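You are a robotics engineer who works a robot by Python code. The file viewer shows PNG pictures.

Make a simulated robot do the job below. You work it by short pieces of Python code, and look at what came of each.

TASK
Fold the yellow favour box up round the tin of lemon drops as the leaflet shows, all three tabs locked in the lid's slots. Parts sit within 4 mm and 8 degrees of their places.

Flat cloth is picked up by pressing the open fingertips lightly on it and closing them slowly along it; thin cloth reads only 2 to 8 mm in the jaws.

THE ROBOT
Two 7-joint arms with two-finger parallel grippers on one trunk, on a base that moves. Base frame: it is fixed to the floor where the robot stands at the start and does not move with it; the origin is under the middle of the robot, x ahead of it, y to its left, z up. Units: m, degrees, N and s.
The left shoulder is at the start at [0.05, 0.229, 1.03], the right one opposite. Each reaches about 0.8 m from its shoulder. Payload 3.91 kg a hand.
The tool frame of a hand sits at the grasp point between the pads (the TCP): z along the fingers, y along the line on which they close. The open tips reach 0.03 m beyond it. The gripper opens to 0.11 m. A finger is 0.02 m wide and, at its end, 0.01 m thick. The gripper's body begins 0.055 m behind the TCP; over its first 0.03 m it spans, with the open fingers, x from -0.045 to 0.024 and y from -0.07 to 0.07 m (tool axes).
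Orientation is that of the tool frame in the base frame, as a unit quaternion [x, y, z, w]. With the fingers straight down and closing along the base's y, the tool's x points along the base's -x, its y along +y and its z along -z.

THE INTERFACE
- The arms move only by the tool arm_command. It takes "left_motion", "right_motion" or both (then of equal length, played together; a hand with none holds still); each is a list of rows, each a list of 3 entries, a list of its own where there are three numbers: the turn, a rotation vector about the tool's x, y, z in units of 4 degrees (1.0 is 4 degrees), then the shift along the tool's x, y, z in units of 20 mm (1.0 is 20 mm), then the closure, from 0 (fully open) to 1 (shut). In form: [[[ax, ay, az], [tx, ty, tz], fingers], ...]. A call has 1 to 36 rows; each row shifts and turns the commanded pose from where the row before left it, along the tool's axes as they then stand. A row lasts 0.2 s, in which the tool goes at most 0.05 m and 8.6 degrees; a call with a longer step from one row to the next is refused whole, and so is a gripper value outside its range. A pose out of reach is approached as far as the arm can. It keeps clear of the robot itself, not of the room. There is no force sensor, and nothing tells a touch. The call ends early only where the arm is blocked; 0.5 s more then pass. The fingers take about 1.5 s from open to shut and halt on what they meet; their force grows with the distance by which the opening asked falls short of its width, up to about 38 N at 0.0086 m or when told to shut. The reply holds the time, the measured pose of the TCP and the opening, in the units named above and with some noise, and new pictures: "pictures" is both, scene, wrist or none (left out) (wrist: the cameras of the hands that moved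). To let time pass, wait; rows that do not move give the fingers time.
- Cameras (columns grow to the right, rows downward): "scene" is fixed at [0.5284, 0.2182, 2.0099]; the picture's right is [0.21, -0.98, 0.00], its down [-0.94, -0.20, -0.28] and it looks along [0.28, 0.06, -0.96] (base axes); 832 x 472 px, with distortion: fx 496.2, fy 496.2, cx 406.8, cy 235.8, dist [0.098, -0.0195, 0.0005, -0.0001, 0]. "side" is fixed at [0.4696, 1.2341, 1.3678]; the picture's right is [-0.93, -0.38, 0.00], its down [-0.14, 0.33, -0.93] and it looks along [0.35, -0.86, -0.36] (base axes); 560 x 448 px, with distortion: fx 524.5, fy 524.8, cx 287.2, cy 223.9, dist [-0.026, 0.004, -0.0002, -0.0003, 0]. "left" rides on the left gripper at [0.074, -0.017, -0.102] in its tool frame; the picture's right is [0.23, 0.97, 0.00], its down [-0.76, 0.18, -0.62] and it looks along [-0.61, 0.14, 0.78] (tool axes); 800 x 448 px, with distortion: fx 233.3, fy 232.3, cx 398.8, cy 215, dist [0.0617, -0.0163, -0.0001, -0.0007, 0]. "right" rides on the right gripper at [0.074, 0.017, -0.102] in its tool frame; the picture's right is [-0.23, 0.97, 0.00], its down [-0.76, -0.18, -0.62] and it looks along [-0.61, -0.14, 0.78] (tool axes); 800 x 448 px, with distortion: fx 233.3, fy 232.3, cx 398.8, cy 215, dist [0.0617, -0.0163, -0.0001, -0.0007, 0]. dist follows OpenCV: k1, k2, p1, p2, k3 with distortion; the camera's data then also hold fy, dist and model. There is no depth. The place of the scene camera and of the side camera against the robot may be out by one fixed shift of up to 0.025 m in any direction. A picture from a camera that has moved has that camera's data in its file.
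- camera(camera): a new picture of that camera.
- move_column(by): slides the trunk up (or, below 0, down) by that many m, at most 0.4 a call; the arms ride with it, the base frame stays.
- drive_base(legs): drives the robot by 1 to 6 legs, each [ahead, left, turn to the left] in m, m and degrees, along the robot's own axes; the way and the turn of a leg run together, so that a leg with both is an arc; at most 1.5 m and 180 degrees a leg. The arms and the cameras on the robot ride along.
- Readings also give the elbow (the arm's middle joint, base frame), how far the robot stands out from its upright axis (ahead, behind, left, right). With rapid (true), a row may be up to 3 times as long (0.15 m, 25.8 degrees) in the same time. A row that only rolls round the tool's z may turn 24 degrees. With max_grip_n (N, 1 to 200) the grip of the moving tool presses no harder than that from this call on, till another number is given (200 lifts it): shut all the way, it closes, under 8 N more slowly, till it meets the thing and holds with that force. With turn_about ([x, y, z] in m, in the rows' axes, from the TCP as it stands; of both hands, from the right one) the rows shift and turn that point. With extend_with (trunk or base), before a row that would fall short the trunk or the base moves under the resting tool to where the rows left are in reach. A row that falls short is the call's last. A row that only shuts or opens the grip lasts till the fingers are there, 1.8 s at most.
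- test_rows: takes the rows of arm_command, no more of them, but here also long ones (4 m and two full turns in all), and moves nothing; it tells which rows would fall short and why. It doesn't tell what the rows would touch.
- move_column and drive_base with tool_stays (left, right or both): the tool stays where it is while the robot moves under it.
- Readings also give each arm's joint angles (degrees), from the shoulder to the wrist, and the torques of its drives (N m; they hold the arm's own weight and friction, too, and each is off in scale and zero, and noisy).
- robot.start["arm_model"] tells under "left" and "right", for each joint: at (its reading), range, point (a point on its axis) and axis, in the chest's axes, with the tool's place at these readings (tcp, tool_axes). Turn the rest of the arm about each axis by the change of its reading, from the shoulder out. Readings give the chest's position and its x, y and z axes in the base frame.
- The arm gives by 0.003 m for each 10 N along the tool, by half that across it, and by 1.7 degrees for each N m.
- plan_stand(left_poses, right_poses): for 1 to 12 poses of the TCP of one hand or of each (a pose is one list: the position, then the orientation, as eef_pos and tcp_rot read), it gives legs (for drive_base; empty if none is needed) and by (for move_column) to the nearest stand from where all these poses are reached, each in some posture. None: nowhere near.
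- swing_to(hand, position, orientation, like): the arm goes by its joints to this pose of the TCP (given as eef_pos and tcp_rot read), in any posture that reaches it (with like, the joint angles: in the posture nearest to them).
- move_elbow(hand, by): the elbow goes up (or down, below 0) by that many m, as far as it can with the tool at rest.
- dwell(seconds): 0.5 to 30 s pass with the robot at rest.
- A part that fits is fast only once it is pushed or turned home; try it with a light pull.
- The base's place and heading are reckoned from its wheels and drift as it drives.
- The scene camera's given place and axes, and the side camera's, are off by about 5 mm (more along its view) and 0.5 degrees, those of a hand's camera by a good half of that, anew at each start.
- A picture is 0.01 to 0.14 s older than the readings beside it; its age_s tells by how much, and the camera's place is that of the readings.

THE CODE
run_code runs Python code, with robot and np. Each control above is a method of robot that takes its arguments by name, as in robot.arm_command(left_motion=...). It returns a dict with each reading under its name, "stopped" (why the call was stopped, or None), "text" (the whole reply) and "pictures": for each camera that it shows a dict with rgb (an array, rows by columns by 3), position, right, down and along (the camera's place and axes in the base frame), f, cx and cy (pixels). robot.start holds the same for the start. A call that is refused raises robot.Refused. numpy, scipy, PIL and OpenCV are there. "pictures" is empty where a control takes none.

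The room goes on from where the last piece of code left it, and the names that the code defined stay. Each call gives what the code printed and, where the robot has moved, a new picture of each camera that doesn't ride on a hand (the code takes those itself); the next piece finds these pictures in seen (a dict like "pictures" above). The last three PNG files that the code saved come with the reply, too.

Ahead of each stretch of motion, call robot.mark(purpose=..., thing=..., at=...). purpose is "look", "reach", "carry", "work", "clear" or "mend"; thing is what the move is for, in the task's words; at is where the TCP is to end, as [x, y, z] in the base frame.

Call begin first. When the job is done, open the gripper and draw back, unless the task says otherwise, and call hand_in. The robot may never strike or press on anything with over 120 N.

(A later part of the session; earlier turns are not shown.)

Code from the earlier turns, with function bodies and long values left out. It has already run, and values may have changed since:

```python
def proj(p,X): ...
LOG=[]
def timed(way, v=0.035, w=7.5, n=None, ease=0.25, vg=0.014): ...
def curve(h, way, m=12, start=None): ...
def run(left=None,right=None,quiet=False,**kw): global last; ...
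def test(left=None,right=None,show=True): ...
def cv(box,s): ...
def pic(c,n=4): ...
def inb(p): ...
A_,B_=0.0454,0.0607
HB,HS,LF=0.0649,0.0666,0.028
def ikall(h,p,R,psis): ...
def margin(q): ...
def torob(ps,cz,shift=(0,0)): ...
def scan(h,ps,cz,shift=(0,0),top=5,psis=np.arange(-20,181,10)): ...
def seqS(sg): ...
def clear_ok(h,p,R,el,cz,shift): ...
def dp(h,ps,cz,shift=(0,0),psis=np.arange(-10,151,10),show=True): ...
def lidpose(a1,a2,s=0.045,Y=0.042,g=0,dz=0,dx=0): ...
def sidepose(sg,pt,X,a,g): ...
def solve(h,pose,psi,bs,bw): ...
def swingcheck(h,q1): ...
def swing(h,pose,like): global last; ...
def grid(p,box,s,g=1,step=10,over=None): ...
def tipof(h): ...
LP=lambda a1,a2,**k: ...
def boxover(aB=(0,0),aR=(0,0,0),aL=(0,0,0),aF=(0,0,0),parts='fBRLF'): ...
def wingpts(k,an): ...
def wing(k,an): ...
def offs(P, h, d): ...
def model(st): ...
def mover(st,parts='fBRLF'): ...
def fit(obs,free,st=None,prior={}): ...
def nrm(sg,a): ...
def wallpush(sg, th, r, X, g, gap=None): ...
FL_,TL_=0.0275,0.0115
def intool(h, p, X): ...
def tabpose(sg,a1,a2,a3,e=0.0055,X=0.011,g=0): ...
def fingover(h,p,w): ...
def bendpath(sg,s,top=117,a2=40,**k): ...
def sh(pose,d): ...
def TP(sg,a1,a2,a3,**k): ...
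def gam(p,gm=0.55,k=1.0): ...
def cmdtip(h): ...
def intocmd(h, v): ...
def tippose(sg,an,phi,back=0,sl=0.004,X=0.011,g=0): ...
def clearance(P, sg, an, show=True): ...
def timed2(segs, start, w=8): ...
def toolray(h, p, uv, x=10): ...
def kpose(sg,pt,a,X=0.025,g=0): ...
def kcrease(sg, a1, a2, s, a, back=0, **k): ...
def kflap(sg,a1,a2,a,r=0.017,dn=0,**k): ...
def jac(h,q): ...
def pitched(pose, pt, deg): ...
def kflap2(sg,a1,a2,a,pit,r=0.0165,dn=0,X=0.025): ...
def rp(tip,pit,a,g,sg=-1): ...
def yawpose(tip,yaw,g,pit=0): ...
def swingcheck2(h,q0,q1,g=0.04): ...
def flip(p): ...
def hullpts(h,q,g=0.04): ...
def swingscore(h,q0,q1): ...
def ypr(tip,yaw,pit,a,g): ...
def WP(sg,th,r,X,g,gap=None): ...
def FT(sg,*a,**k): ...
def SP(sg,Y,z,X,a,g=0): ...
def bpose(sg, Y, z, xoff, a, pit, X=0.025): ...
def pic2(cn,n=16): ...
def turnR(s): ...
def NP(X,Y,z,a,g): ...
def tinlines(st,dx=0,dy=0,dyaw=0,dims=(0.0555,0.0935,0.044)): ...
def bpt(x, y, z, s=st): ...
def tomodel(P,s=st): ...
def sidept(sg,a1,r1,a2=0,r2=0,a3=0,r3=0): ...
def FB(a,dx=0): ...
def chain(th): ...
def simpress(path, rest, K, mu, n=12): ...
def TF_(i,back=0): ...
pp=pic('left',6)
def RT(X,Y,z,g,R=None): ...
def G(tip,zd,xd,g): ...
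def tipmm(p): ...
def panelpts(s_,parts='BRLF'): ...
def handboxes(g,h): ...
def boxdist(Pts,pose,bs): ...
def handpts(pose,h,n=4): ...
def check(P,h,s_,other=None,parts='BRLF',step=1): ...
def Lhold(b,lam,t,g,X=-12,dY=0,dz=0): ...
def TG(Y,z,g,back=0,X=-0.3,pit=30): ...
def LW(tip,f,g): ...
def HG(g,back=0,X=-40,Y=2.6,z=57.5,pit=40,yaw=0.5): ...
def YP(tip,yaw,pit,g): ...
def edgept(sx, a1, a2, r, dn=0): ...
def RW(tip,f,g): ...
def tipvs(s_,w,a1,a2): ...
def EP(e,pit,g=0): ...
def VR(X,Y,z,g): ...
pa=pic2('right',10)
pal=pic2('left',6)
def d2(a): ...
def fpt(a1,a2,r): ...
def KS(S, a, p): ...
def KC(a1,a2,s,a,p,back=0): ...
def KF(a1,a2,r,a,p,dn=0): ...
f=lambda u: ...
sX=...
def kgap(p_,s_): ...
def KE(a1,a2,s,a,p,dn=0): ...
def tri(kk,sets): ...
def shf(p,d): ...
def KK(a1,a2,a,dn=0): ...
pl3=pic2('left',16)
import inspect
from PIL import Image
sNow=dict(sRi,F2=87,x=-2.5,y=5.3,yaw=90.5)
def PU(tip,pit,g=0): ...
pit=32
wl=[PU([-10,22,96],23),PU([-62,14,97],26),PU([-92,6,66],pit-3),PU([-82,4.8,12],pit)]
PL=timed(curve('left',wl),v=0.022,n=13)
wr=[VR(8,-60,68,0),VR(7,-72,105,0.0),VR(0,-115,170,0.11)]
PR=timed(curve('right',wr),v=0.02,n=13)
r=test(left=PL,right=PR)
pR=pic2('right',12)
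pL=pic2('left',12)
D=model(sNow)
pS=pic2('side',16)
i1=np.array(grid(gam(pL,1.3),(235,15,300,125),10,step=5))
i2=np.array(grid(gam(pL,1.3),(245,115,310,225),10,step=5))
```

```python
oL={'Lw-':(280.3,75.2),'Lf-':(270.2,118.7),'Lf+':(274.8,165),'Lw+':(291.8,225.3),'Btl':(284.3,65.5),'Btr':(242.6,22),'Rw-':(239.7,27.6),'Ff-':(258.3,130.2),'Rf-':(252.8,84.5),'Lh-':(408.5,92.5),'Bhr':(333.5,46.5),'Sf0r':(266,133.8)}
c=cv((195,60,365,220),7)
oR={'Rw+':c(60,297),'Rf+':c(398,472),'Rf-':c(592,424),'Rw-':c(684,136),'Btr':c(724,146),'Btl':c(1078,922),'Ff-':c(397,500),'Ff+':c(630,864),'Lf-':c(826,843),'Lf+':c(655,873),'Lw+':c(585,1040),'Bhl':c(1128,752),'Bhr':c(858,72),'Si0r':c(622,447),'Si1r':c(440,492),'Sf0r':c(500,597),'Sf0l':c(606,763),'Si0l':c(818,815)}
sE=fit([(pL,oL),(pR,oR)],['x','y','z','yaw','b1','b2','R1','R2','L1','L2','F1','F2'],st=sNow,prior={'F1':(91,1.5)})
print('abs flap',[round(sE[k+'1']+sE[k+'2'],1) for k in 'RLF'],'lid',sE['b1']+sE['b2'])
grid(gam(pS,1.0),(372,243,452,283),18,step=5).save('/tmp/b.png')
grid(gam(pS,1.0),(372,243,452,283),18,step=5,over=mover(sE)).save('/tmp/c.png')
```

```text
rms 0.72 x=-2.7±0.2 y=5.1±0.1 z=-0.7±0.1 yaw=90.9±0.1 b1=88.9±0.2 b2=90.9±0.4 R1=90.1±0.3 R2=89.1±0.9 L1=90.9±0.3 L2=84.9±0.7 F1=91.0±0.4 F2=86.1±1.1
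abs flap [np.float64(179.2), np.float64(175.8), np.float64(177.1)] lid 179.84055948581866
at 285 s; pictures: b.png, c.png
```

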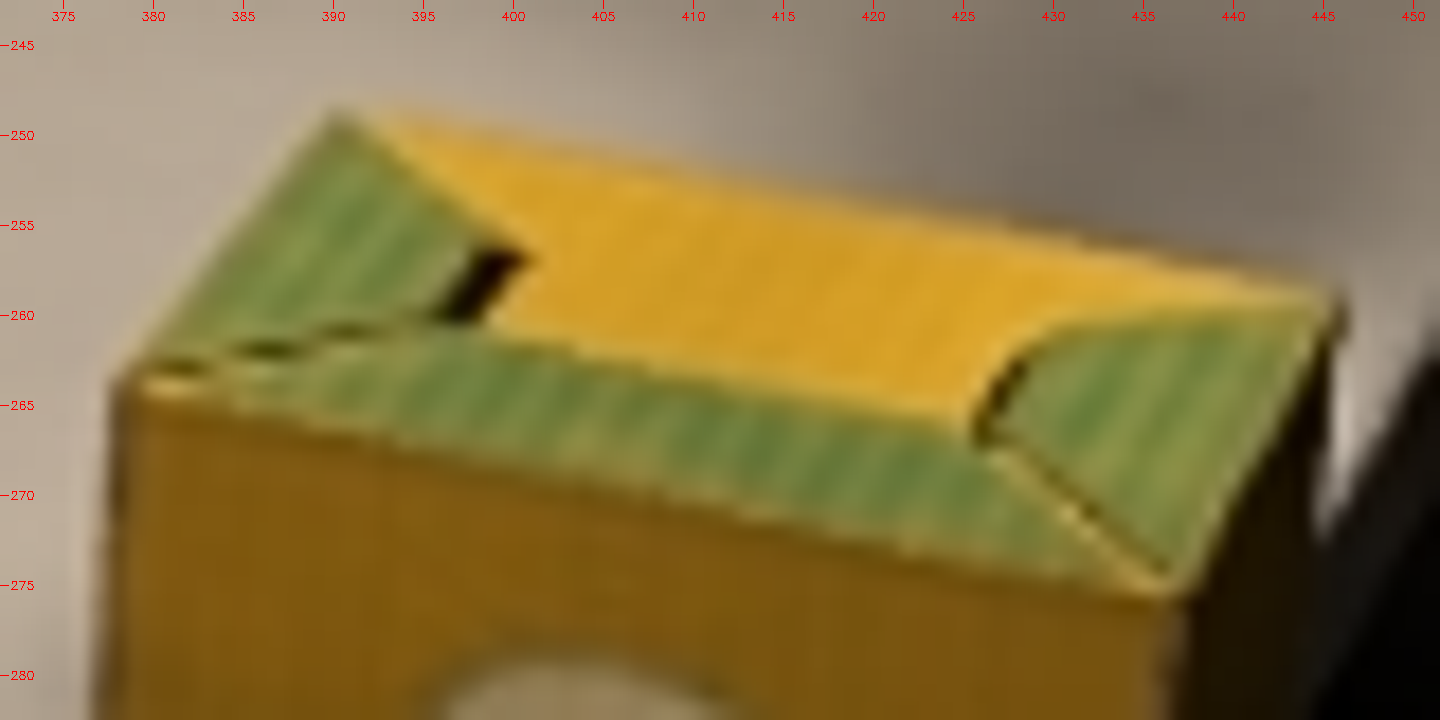

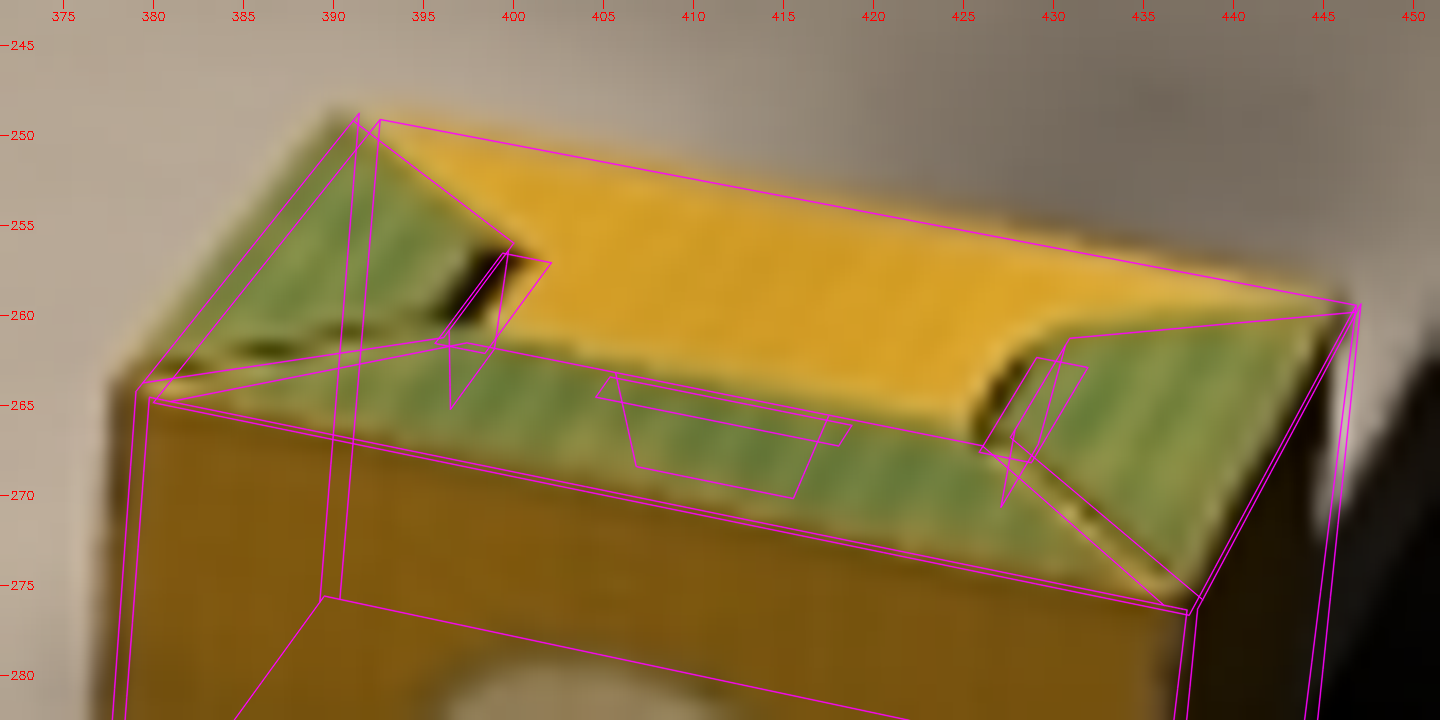

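```python
print(HS,HB,FL_,TL_,A_,B_)
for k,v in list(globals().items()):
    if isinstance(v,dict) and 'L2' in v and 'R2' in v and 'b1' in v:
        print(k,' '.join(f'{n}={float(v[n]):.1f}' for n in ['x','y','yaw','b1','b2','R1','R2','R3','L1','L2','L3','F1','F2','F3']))
P_=[(k,np.array(v['rgb']).shape[:2],(inb(v['position'])*1000).round(0).tolist()) for k,v in list(globals().items()) if isinstance(v,dict) and 'rgb' in v and 'position' in v]
for x in P_: print(x)
print(len(LOG),[ (r['t'],list(r['pictures'])) for r in LOG[-40:]])
```

```text
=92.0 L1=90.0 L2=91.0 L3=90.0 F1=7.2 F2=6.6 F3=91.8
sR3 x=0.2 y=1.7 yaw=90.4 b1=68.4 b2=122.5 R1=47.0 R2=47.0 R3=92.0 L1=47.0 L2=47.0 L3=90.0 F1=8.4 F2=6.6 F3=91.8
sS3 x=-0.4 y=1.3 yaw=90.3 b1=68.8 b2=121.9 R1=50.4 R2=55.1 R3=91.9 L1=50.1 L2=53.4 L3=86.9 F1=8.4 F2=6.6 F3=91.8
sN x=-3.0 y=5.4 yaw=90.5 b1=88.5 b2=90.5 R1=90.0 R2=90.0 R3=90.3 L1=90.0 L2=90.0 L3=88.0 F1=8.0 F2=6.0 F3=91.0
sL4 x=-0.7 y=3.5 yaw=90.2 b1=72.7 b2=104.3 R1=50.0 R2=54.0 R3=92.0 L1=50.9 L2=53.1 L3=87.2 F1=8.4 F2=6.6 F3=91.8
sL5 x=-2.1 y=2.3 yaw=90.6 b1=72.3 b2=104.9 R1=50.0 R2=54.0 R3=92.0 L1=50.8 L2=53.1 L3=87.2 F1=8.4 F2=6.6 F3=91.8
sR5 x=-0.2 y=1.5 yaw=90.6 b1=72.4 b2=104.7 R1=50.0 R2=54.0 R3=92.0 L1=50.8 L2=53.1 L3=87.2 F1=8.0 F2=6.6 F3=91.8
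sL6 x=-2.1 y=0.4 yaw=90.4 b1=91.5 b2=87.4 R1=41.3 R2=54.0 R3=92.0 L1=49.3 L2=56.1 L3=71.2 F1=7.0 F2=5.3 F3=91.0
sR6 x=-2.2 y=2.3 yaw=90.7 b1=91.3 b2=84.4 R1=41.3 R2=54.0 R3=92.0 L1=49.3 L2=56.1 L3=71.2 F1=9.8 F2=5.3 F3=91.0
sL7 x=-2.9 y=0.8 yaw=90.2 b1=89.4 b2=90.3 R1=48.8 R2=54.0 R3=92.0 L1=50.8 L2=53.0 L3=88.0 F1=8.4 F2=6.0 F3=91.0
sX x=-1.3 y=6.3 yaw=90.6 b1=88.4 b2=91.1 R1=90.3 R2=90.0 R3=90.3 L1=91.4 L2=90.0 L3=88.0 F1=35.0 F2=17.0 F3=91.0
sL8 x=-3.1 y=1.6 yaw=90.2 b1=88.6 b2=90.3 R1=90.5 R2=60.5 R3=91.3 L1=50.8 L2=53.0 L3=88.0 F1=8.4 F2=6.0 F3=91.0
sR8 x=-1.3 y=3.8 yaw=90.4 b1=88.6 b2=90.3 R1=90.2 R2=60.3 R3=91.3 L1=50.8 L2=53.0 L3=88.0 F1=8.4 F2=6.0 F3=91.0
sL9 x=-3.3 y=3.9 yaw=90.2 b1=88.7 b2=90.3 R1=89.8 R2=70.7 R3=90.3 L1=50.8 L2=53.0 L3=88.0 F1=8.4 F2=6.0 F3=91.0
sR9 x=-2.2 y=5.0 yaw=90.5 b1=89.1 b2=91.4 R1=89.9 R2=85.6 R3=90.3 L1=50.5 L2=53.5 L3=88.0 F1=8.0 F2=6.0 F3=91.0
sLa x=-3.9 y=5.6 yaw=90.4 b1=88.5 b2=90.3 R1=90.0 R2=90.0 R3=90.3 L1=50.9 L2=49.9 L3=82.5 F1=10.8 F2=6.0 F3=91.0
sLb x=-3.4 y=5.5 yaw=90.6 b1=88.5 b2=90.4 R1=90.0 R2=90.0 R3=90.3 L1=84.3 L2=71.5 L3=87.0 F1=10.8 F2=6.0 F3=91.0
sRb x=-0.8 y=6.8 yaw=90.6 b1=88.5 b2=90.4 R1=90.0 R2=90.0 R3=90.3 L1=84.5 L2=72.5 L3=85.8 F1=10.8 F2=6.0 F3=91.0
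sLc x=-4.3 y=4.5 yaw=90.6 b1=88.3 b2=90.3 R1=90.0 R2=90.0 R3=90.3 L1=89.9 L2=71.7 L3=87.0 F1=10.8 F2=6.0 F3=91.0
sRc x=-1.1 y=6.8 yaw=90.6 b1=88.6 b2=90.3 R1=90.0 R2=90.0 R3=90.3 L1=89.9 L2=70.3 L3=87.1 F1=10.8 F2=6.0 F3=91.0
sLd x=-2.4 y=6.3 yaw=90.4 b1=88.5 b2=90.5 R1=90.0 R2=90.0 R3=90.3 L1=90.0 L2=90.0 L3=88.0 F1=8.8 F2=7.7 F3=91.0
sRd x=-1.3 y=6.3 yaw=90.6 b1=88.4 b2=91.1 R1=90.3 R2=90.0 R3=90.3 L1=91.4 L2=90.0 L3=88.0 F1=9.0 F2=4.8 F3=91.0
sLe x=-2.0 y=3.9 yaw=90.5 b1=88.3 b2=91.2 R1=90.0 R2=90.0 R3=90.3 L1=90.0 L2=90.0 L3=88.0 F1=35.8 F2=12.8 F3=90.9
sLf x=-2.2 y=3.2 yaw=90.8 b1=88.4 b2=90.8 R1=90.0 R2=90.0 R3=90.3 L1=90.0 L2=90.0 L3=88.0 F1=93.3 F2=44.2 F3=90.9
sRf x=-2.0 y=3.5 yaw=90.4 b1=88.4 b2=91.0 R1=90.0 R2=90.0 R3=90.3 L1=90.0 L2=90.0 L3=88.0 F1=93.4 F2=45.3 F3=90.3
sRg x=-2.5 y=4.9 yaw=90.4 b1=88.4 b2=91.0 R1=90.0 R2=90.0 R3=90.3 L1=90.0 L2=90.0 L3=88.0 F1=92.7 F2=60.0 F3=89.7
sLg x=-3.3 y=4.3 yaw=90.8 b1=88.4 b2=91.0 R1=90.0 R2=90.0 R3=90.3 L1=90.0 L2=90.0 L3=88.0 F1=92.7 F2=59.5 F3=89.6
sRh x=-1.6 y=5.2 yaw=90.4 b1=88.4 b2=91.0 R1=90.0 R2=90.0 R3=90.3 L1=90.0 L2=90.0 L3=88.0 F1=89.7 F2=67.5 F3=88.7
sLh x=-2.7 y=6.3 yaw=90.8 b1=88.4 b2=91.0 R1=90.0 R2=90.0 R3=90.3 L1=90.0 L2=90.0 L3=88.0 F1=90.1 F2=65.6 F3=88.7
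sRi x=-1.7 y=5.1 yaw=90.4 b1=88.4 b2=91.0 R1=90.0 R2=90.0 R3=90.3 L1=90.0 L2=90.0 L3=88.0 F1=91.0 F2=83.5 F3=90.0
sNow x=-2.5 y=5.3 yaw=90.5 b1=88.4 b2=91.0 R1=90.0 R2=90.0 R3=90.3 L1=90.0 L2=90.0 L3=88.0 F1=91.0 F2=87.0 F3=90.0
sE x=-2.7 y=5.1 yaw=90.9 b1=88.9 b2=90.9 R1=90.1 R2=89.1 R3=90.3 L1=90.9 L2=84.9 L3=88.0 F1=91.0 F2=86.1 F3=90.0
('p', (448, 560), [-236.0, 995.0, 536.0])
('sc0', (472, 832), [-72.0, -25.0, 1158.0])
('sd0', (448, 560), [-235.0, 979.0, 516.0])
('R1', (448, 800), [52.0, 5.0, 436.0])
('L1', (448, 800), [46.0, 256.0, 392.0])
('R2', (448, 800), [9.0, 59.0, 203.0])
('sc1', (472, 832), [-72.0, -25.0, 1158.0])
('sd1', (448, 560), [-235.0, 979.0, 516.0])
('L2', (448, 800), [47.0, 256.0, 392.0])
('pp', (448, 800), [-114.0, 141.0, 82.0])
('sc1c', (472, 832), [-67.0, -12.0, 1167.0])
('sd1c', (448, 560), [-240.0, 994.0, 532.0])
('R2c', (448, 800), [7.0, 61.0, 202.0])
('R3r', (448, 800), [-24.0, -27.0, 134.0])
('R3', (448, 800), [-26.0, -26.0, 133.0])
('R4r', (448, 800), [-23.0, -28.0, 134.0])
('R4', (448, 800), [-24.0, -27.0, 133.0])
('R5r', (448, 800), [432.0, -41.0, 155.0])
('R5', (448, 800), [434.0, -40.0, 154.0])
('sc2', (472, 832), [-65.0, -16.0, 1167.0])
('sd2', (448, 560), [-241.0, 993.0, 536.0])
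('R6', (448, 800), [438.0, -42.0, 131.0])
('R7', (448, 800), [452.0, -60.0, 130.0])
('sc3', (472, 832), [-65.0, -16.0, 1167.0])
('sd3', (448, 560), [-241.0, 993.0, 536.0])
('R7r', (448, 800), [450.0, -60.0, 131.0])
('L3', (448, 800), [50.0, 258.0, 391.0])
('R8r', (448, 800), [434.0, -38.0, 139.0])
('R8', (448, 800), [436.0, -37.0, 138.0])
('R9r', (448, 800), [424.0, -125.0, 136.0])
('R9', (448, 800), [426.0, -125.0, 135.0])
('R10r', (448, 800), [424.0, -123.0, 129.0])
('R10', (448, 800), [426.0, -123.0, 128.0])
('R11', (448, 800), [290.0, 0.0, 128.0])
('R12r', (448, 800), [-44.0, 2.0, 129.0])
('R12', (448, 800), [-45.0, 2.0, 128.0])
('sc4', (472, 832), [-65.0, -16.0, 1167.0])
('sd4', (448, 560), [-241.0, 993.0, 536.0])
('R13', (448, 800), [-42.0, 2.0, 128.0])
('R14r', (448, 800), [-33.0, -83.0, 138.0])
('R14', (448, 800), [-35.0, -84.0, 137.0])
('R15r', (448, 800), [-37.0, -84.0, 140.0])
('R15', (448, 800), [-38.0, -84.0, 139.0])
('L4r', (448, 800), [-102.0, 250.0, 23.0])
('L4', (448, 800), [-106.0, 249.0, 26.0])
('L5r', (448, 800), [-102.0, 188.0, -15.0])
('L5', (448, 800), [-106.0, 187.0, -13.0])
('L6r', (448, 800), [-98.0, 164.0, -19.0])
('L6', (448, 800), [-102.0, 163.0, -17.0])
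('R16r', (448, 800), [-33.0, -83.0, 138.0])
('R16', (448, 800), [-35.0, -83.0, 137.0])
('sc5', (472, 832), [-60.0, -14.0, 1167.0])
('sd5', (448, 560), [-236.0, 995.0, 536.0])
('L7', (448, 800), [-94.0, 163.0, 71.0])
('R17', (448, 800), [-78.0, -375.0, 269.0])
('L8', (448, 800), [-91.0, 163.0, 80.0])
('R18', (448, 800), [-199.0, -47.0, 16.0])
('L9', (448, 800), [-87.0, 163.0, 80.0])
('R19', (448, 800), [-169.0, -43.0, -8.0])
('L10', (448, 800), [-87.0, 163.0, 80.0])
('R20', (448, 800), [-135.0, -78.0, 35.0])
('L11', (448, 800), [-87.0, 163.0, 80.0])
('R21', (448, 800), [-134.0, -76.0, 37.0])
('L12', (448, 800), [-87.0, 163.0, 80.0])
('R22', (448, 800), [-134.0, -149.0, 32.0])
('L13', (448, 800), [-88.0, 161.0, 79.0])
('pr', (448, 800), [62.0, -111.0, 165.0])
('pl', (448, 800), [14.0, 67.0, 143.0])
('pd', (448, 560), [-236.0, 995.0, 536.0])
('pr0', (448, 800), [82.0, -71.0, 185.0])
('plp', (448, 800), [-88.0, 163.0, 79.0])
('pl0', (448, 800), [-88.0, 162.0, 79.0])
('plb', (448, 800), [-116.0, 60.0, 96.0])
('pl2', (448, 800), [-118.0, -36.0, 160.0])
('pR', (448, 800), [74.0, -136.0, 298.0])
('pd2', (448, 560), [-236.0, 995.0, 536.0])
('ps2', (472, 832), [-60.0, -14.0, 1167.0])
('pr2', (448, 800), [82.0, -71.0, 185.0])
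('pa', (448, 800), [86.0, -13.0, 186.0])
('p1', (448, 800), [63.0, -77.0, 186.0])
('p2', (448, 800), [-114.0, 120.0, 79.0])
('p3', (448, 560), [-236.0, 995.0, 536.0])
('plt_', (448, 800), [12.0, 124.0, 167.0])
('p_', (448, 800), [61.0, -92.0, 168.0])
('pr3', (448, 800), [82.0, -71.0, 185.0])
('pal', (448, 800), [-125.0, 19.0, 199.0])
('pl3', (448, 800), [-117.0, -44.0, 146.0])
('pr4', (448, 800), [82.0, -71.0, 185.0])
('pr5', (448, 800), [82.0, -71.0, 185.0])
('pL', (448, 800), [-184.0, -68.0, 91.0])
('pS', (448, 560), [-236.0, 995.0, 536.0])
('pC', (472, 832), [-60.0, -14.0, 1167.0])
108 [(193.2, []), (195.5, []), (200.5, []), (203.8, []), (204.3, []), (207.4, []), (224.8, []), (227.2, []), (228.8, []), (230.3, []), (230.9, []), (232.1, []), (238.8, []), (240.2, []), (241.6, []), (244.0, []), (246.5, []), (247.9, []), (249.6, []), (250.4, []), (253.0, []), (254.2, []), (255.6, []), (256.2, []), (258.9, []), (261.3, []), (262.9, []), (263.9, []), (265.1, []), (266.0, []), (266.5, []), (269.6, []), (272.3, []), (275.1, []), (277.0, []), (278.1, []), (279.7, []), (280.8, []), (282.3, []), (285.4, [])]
at 285 s; pictures: none, as the robot has not moved
```

```python
print(HS,HB,FL_,TL_,A_,B_)
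def around(p,st,names,half,s,gm=0.9,over=None):
    D=model(st);uv=proj(p,[D[n] for n in names]).mean(0).round().astype(int)
    box=(int(uv[0]-half[0]),int(uv[1]-half[1]),int(uv[0]+half[0]),int(uv[1]+half[1]))
    return np.array(grid(gam(p,gm),box,s,over=over))
ims=[around(globals()[n],sE,['Lf+','Lf-','Lw+','Lw-'],(80,80),3) for n in ['pp','p2','plb','pl2','pl3','pal']]
Image.fromarray(np.concatenate([np.concatenate(ims[:3],1),np.concatenate(ims[3:],1)],0)).save('/tmp/a.png')
ims=[around(globals()[n],sE,['Lf+','Lf-'],(40,30),6) for n in ['pr0','pr2','pr3','pr4','pr5']]+[around(globals()['pr'],sE,['Lf+','Lf-'],(40,30),6)]
Image.fromarray(np.concatenate([np.concatenate(ims[:3],1),np.concatenate(ims[3:],1)],0)).save('/tmp/b.png')
ims=[np.array(grid(gam(globals()[n],1),(372,243,452,283),9)) for n in ['pd','pd2','p3','pS']]
Image.fromarray(np.concatenate([np.concatenate(ims[:2],1),np.concatenate(ims[2:],1)],0)).save('/tmp/c.png')
```

```text
0.0666 0.0649 0.0275 0.0115 0.0454 0.0607
at 285 s; pictures: a.png, b.png, c.png
```

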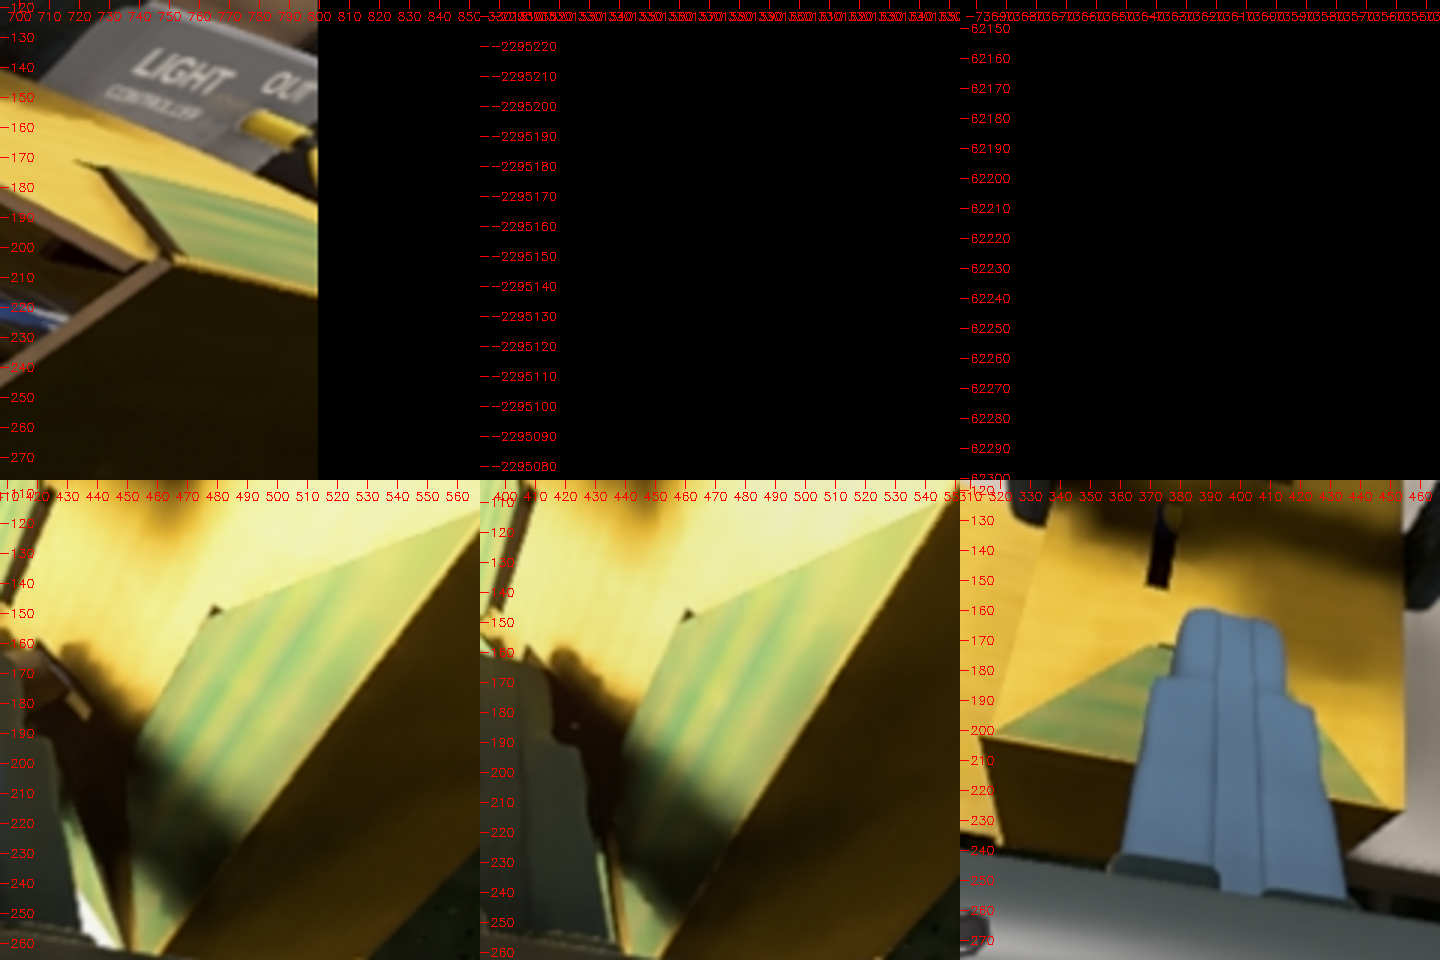

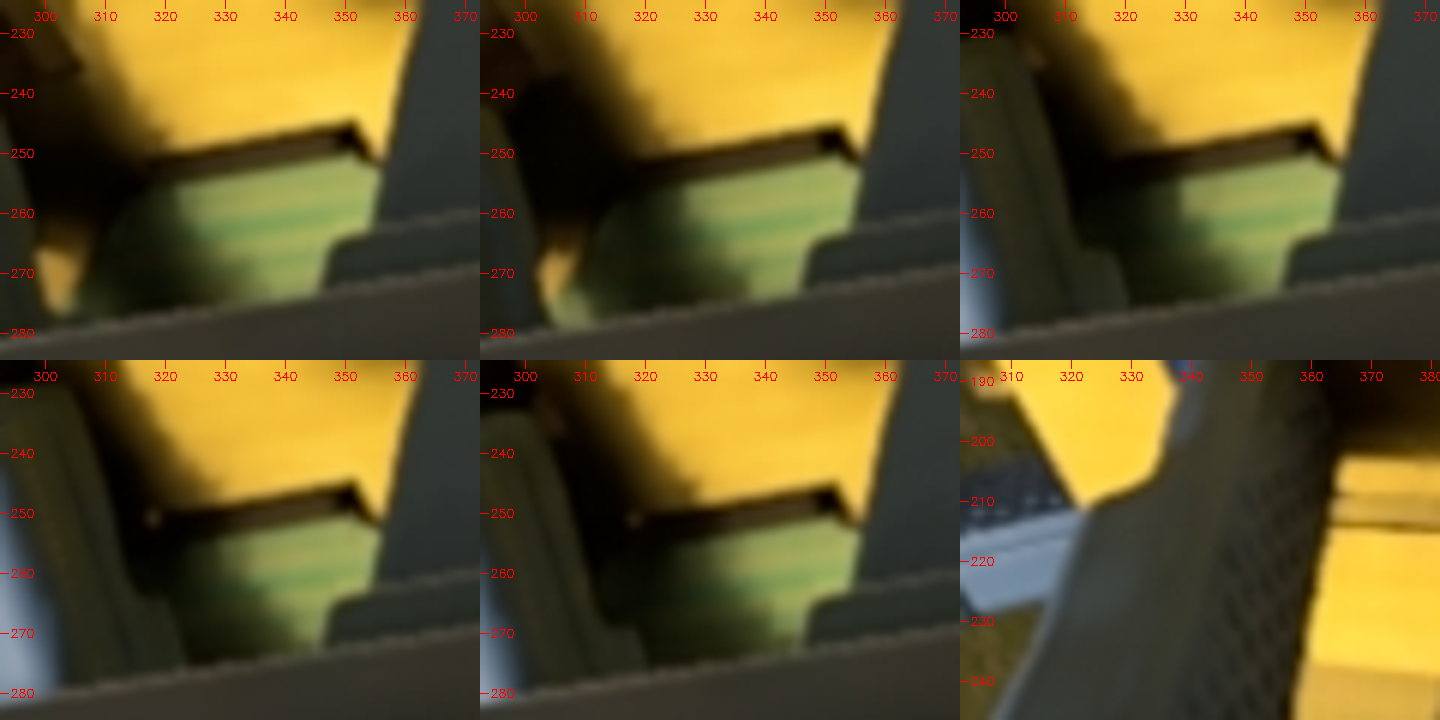

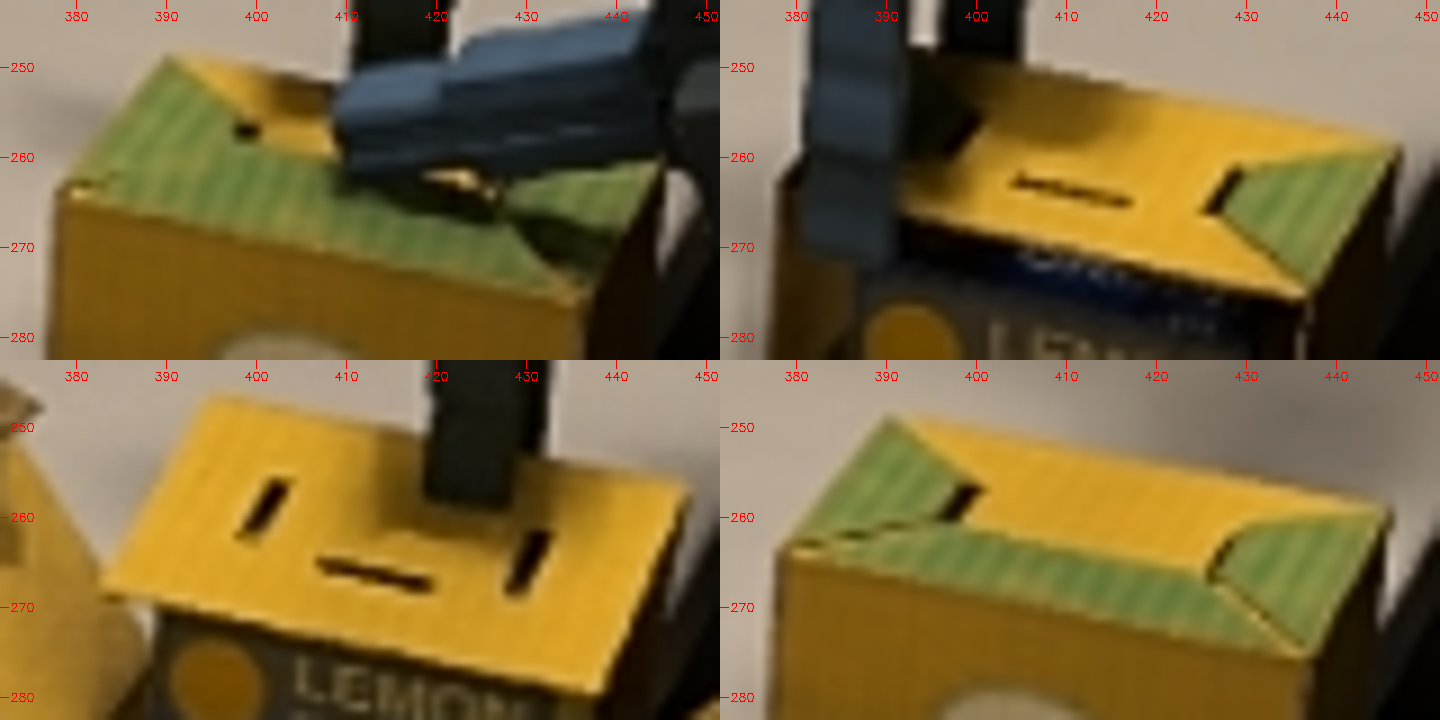

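```python
print(pp.keys())
s90=dict(sX,L1=90.9,L2=89.1);s85=dict(sX,L1=90.9,L2=85)
box=(690,150,800,240)
i0=np.array(grid(gam(pp,0.7),box,6));i1=np.array(grid(gam(pp,0.7),box,6,over=mover(s90,'BL')));i2=np.array(grid(gam(pp,0.7),box,6,over=mover(s85,'BL')))
grid(gam(pp,0.7),box,12).save('/tmp/a.png')
Image.fromarray(np.concatenate([i1,i2],1)).save('/tmp/b.png')
ims=[np.array(Image.fromarray(gam(globals()[n],0.7)['rgb'])) for n in ['pp','p2','plb','pl0']]
Image.fromarray(np.concatenate([np.concatenate(ims[:2],1),np.concatenate(ims[2:],1)],0)).save('/tmp/c.png')
```

```text
dict_keys(['position', 'right', 'down', 'along', 'f', 'cx', 'cy', 'fy', 'dist', 'model', 'age_s', 'rgb'])
at 285 s; pictures: a.png, b.png, c.png
```

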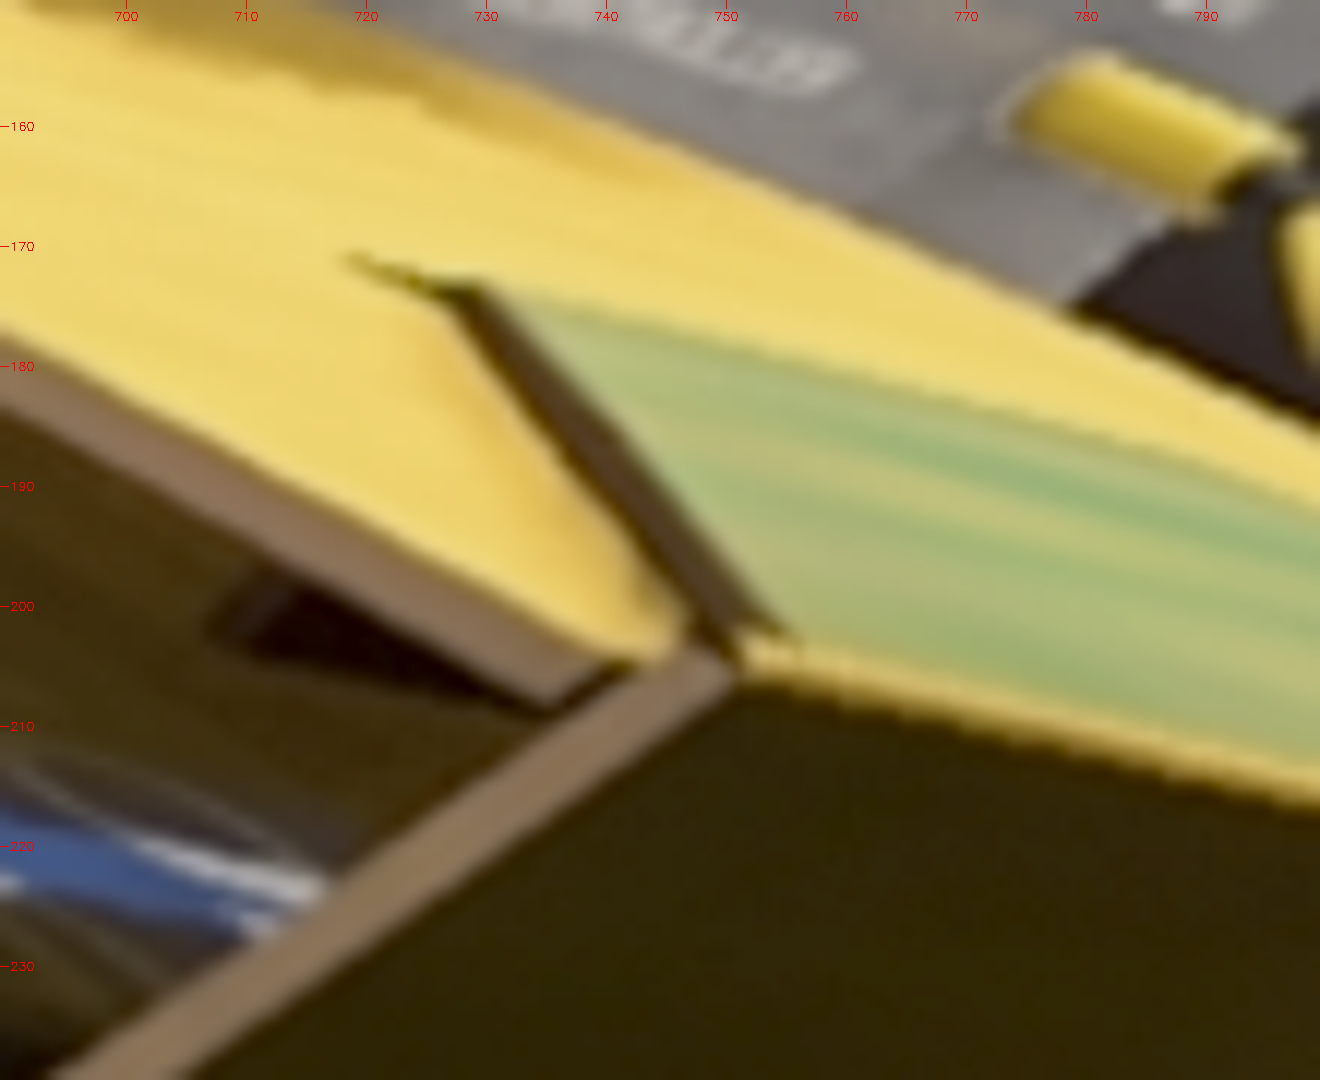

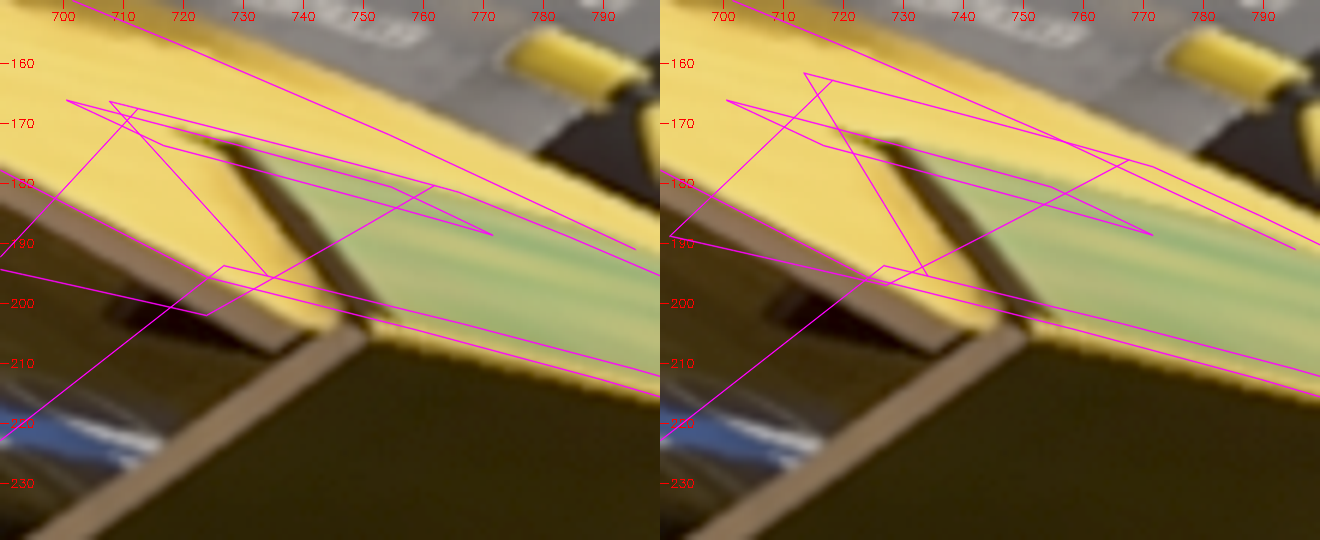

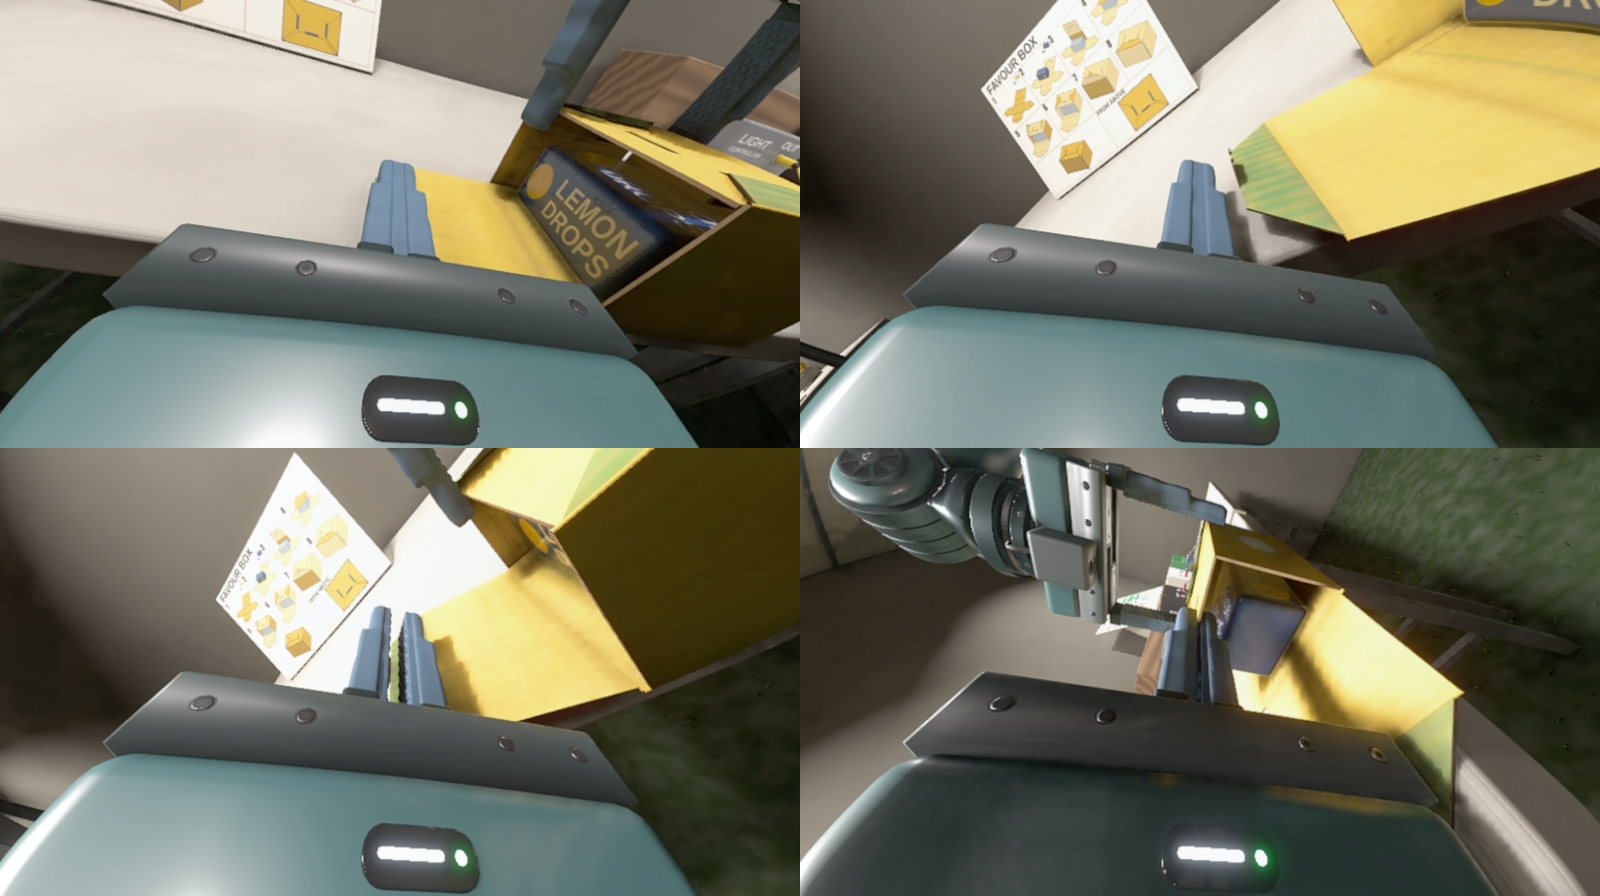

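```python
import linecache,re
ks=sorted([k for k in linecache.cache if re.fullmatch(r'code\d+',k)],key=lambda k:int(k[4:]))
print(len(ks),ks[-1])
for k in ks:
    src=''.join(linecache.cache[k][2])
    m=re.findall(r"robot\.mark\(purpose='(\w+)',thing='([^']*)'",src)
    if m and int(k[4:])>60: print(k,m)
```

```text
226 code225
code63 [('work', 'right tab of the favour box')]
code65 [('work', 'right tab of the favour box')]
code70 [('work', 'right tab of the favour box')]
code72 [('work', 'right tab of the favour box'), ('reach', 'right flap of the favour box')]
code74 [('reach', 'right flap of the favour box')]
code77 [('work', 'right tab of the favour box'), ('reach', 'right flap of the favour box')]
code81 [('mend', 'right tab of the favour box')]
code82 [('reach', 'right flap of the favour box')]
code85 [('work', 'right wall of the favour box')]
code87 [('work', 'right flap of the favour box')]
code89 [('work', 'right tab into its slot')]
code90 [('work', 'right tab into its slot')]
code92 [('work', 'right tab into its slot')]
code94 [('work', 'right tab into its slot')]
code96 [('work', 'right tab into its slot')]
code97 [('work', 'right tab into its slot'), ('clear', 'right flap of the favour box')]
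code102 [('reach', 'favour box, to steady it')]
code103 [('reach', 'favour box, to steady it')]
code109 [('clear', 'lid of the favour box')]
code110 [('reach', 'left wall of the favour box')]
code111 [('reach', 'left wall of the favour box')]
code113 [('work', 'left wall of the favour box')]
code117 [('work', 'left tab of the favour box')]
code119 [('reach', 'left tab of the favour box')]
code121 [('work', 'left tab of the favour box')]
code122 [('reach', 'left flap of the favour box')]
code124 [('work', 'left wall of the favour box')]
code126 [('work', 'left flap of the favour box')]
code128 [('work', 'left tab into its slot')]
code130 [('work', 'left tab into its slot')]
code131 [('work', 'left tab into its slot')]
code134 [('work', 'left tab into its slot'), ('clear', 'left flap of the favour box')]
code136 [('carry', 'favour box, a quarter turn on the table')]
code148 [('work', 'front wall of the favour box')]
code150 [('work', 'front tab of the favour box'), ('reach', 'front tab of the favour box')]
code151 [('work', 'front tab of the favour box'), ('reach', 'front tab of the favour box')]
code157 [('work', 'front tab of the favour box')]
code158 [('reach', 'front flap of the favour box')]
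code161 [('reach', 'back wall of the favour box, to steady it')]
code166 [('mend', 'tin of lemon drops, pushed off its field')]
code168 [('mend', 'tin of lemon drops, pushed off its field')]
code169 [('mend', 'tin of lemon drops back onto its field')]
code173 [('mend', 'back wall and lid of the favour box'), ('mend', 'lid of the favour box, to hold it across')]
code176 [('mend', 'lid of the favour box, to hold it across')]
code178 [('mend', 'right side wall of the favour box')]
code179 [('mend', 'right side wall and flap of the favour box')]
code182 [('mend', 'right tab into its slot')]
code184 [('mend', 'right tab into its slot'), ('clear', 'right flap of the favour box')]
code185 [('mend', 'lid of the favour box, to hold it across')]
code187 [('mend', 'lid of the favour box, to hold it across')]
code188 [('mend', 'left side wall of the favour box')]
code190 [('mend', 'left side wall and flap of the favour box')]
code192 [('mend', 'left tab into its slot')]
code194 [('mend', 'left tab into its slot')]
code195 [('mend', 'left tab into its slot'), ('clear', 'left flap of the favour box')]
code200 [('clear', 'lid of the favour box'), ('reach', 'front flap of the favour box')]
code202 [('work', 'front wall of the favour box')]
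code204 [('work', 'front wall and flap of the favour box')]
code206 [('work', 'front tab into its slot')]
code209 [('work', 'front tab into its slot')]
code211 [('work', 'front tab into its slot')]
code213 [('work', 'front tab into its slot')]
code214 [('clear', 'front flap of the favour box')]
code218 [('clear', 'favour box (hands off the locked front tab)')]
at 285 s; pictures: none, as the robot has not moved
```

```python
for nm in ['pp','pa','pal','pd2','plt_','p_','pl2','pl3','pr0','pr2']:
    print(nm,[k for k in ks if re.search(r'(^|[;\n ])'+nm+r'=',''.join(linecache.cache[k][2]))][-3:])
s90=dict(sE,L1=90.9,L2=89.1,F1=8,F2=6)
i0=np.array(grid(gam(pa,0.8),(350,222,480,275),11,step=10));i1=np.array(grid(gam(pa,0.8),(350,222,480,275),11,step=10,over=mover(s90,'BL')))
Image.fromarray(np.vstack([i0,i1])).save('/tmp/a.png')
i0=np.array(grid(gam(pal,0.8),(305,140,465,235),8,step=10));i1=np.array(grid(gam(pal,0.8),(305,140,465,235),8,step=10,over=mover(s90,'BL')))
Image.fromarray(np.vstack([i0,i1])).save('/tmp/b.png')
i0=np.array(grid(gam(pl3,0.9),(420,95,560,270),5,step=10));i1=np.array(grid(gam(pl3,0.9),(420,95,560,270),5,step=10,over=mover(sE,'BL')))
Image.fromarray(np.hstack([i0,i1])).save('/tmp/c.png')
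```

```text
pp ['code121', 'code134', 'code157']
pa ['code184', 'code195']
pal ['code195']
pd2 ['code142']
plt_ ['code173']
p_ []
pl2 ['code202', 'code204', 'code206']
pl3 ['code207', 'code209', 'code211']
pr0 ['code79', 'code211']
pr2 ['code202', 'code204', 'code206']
at 285 s; pictures: a.png, b.png, c.png
```

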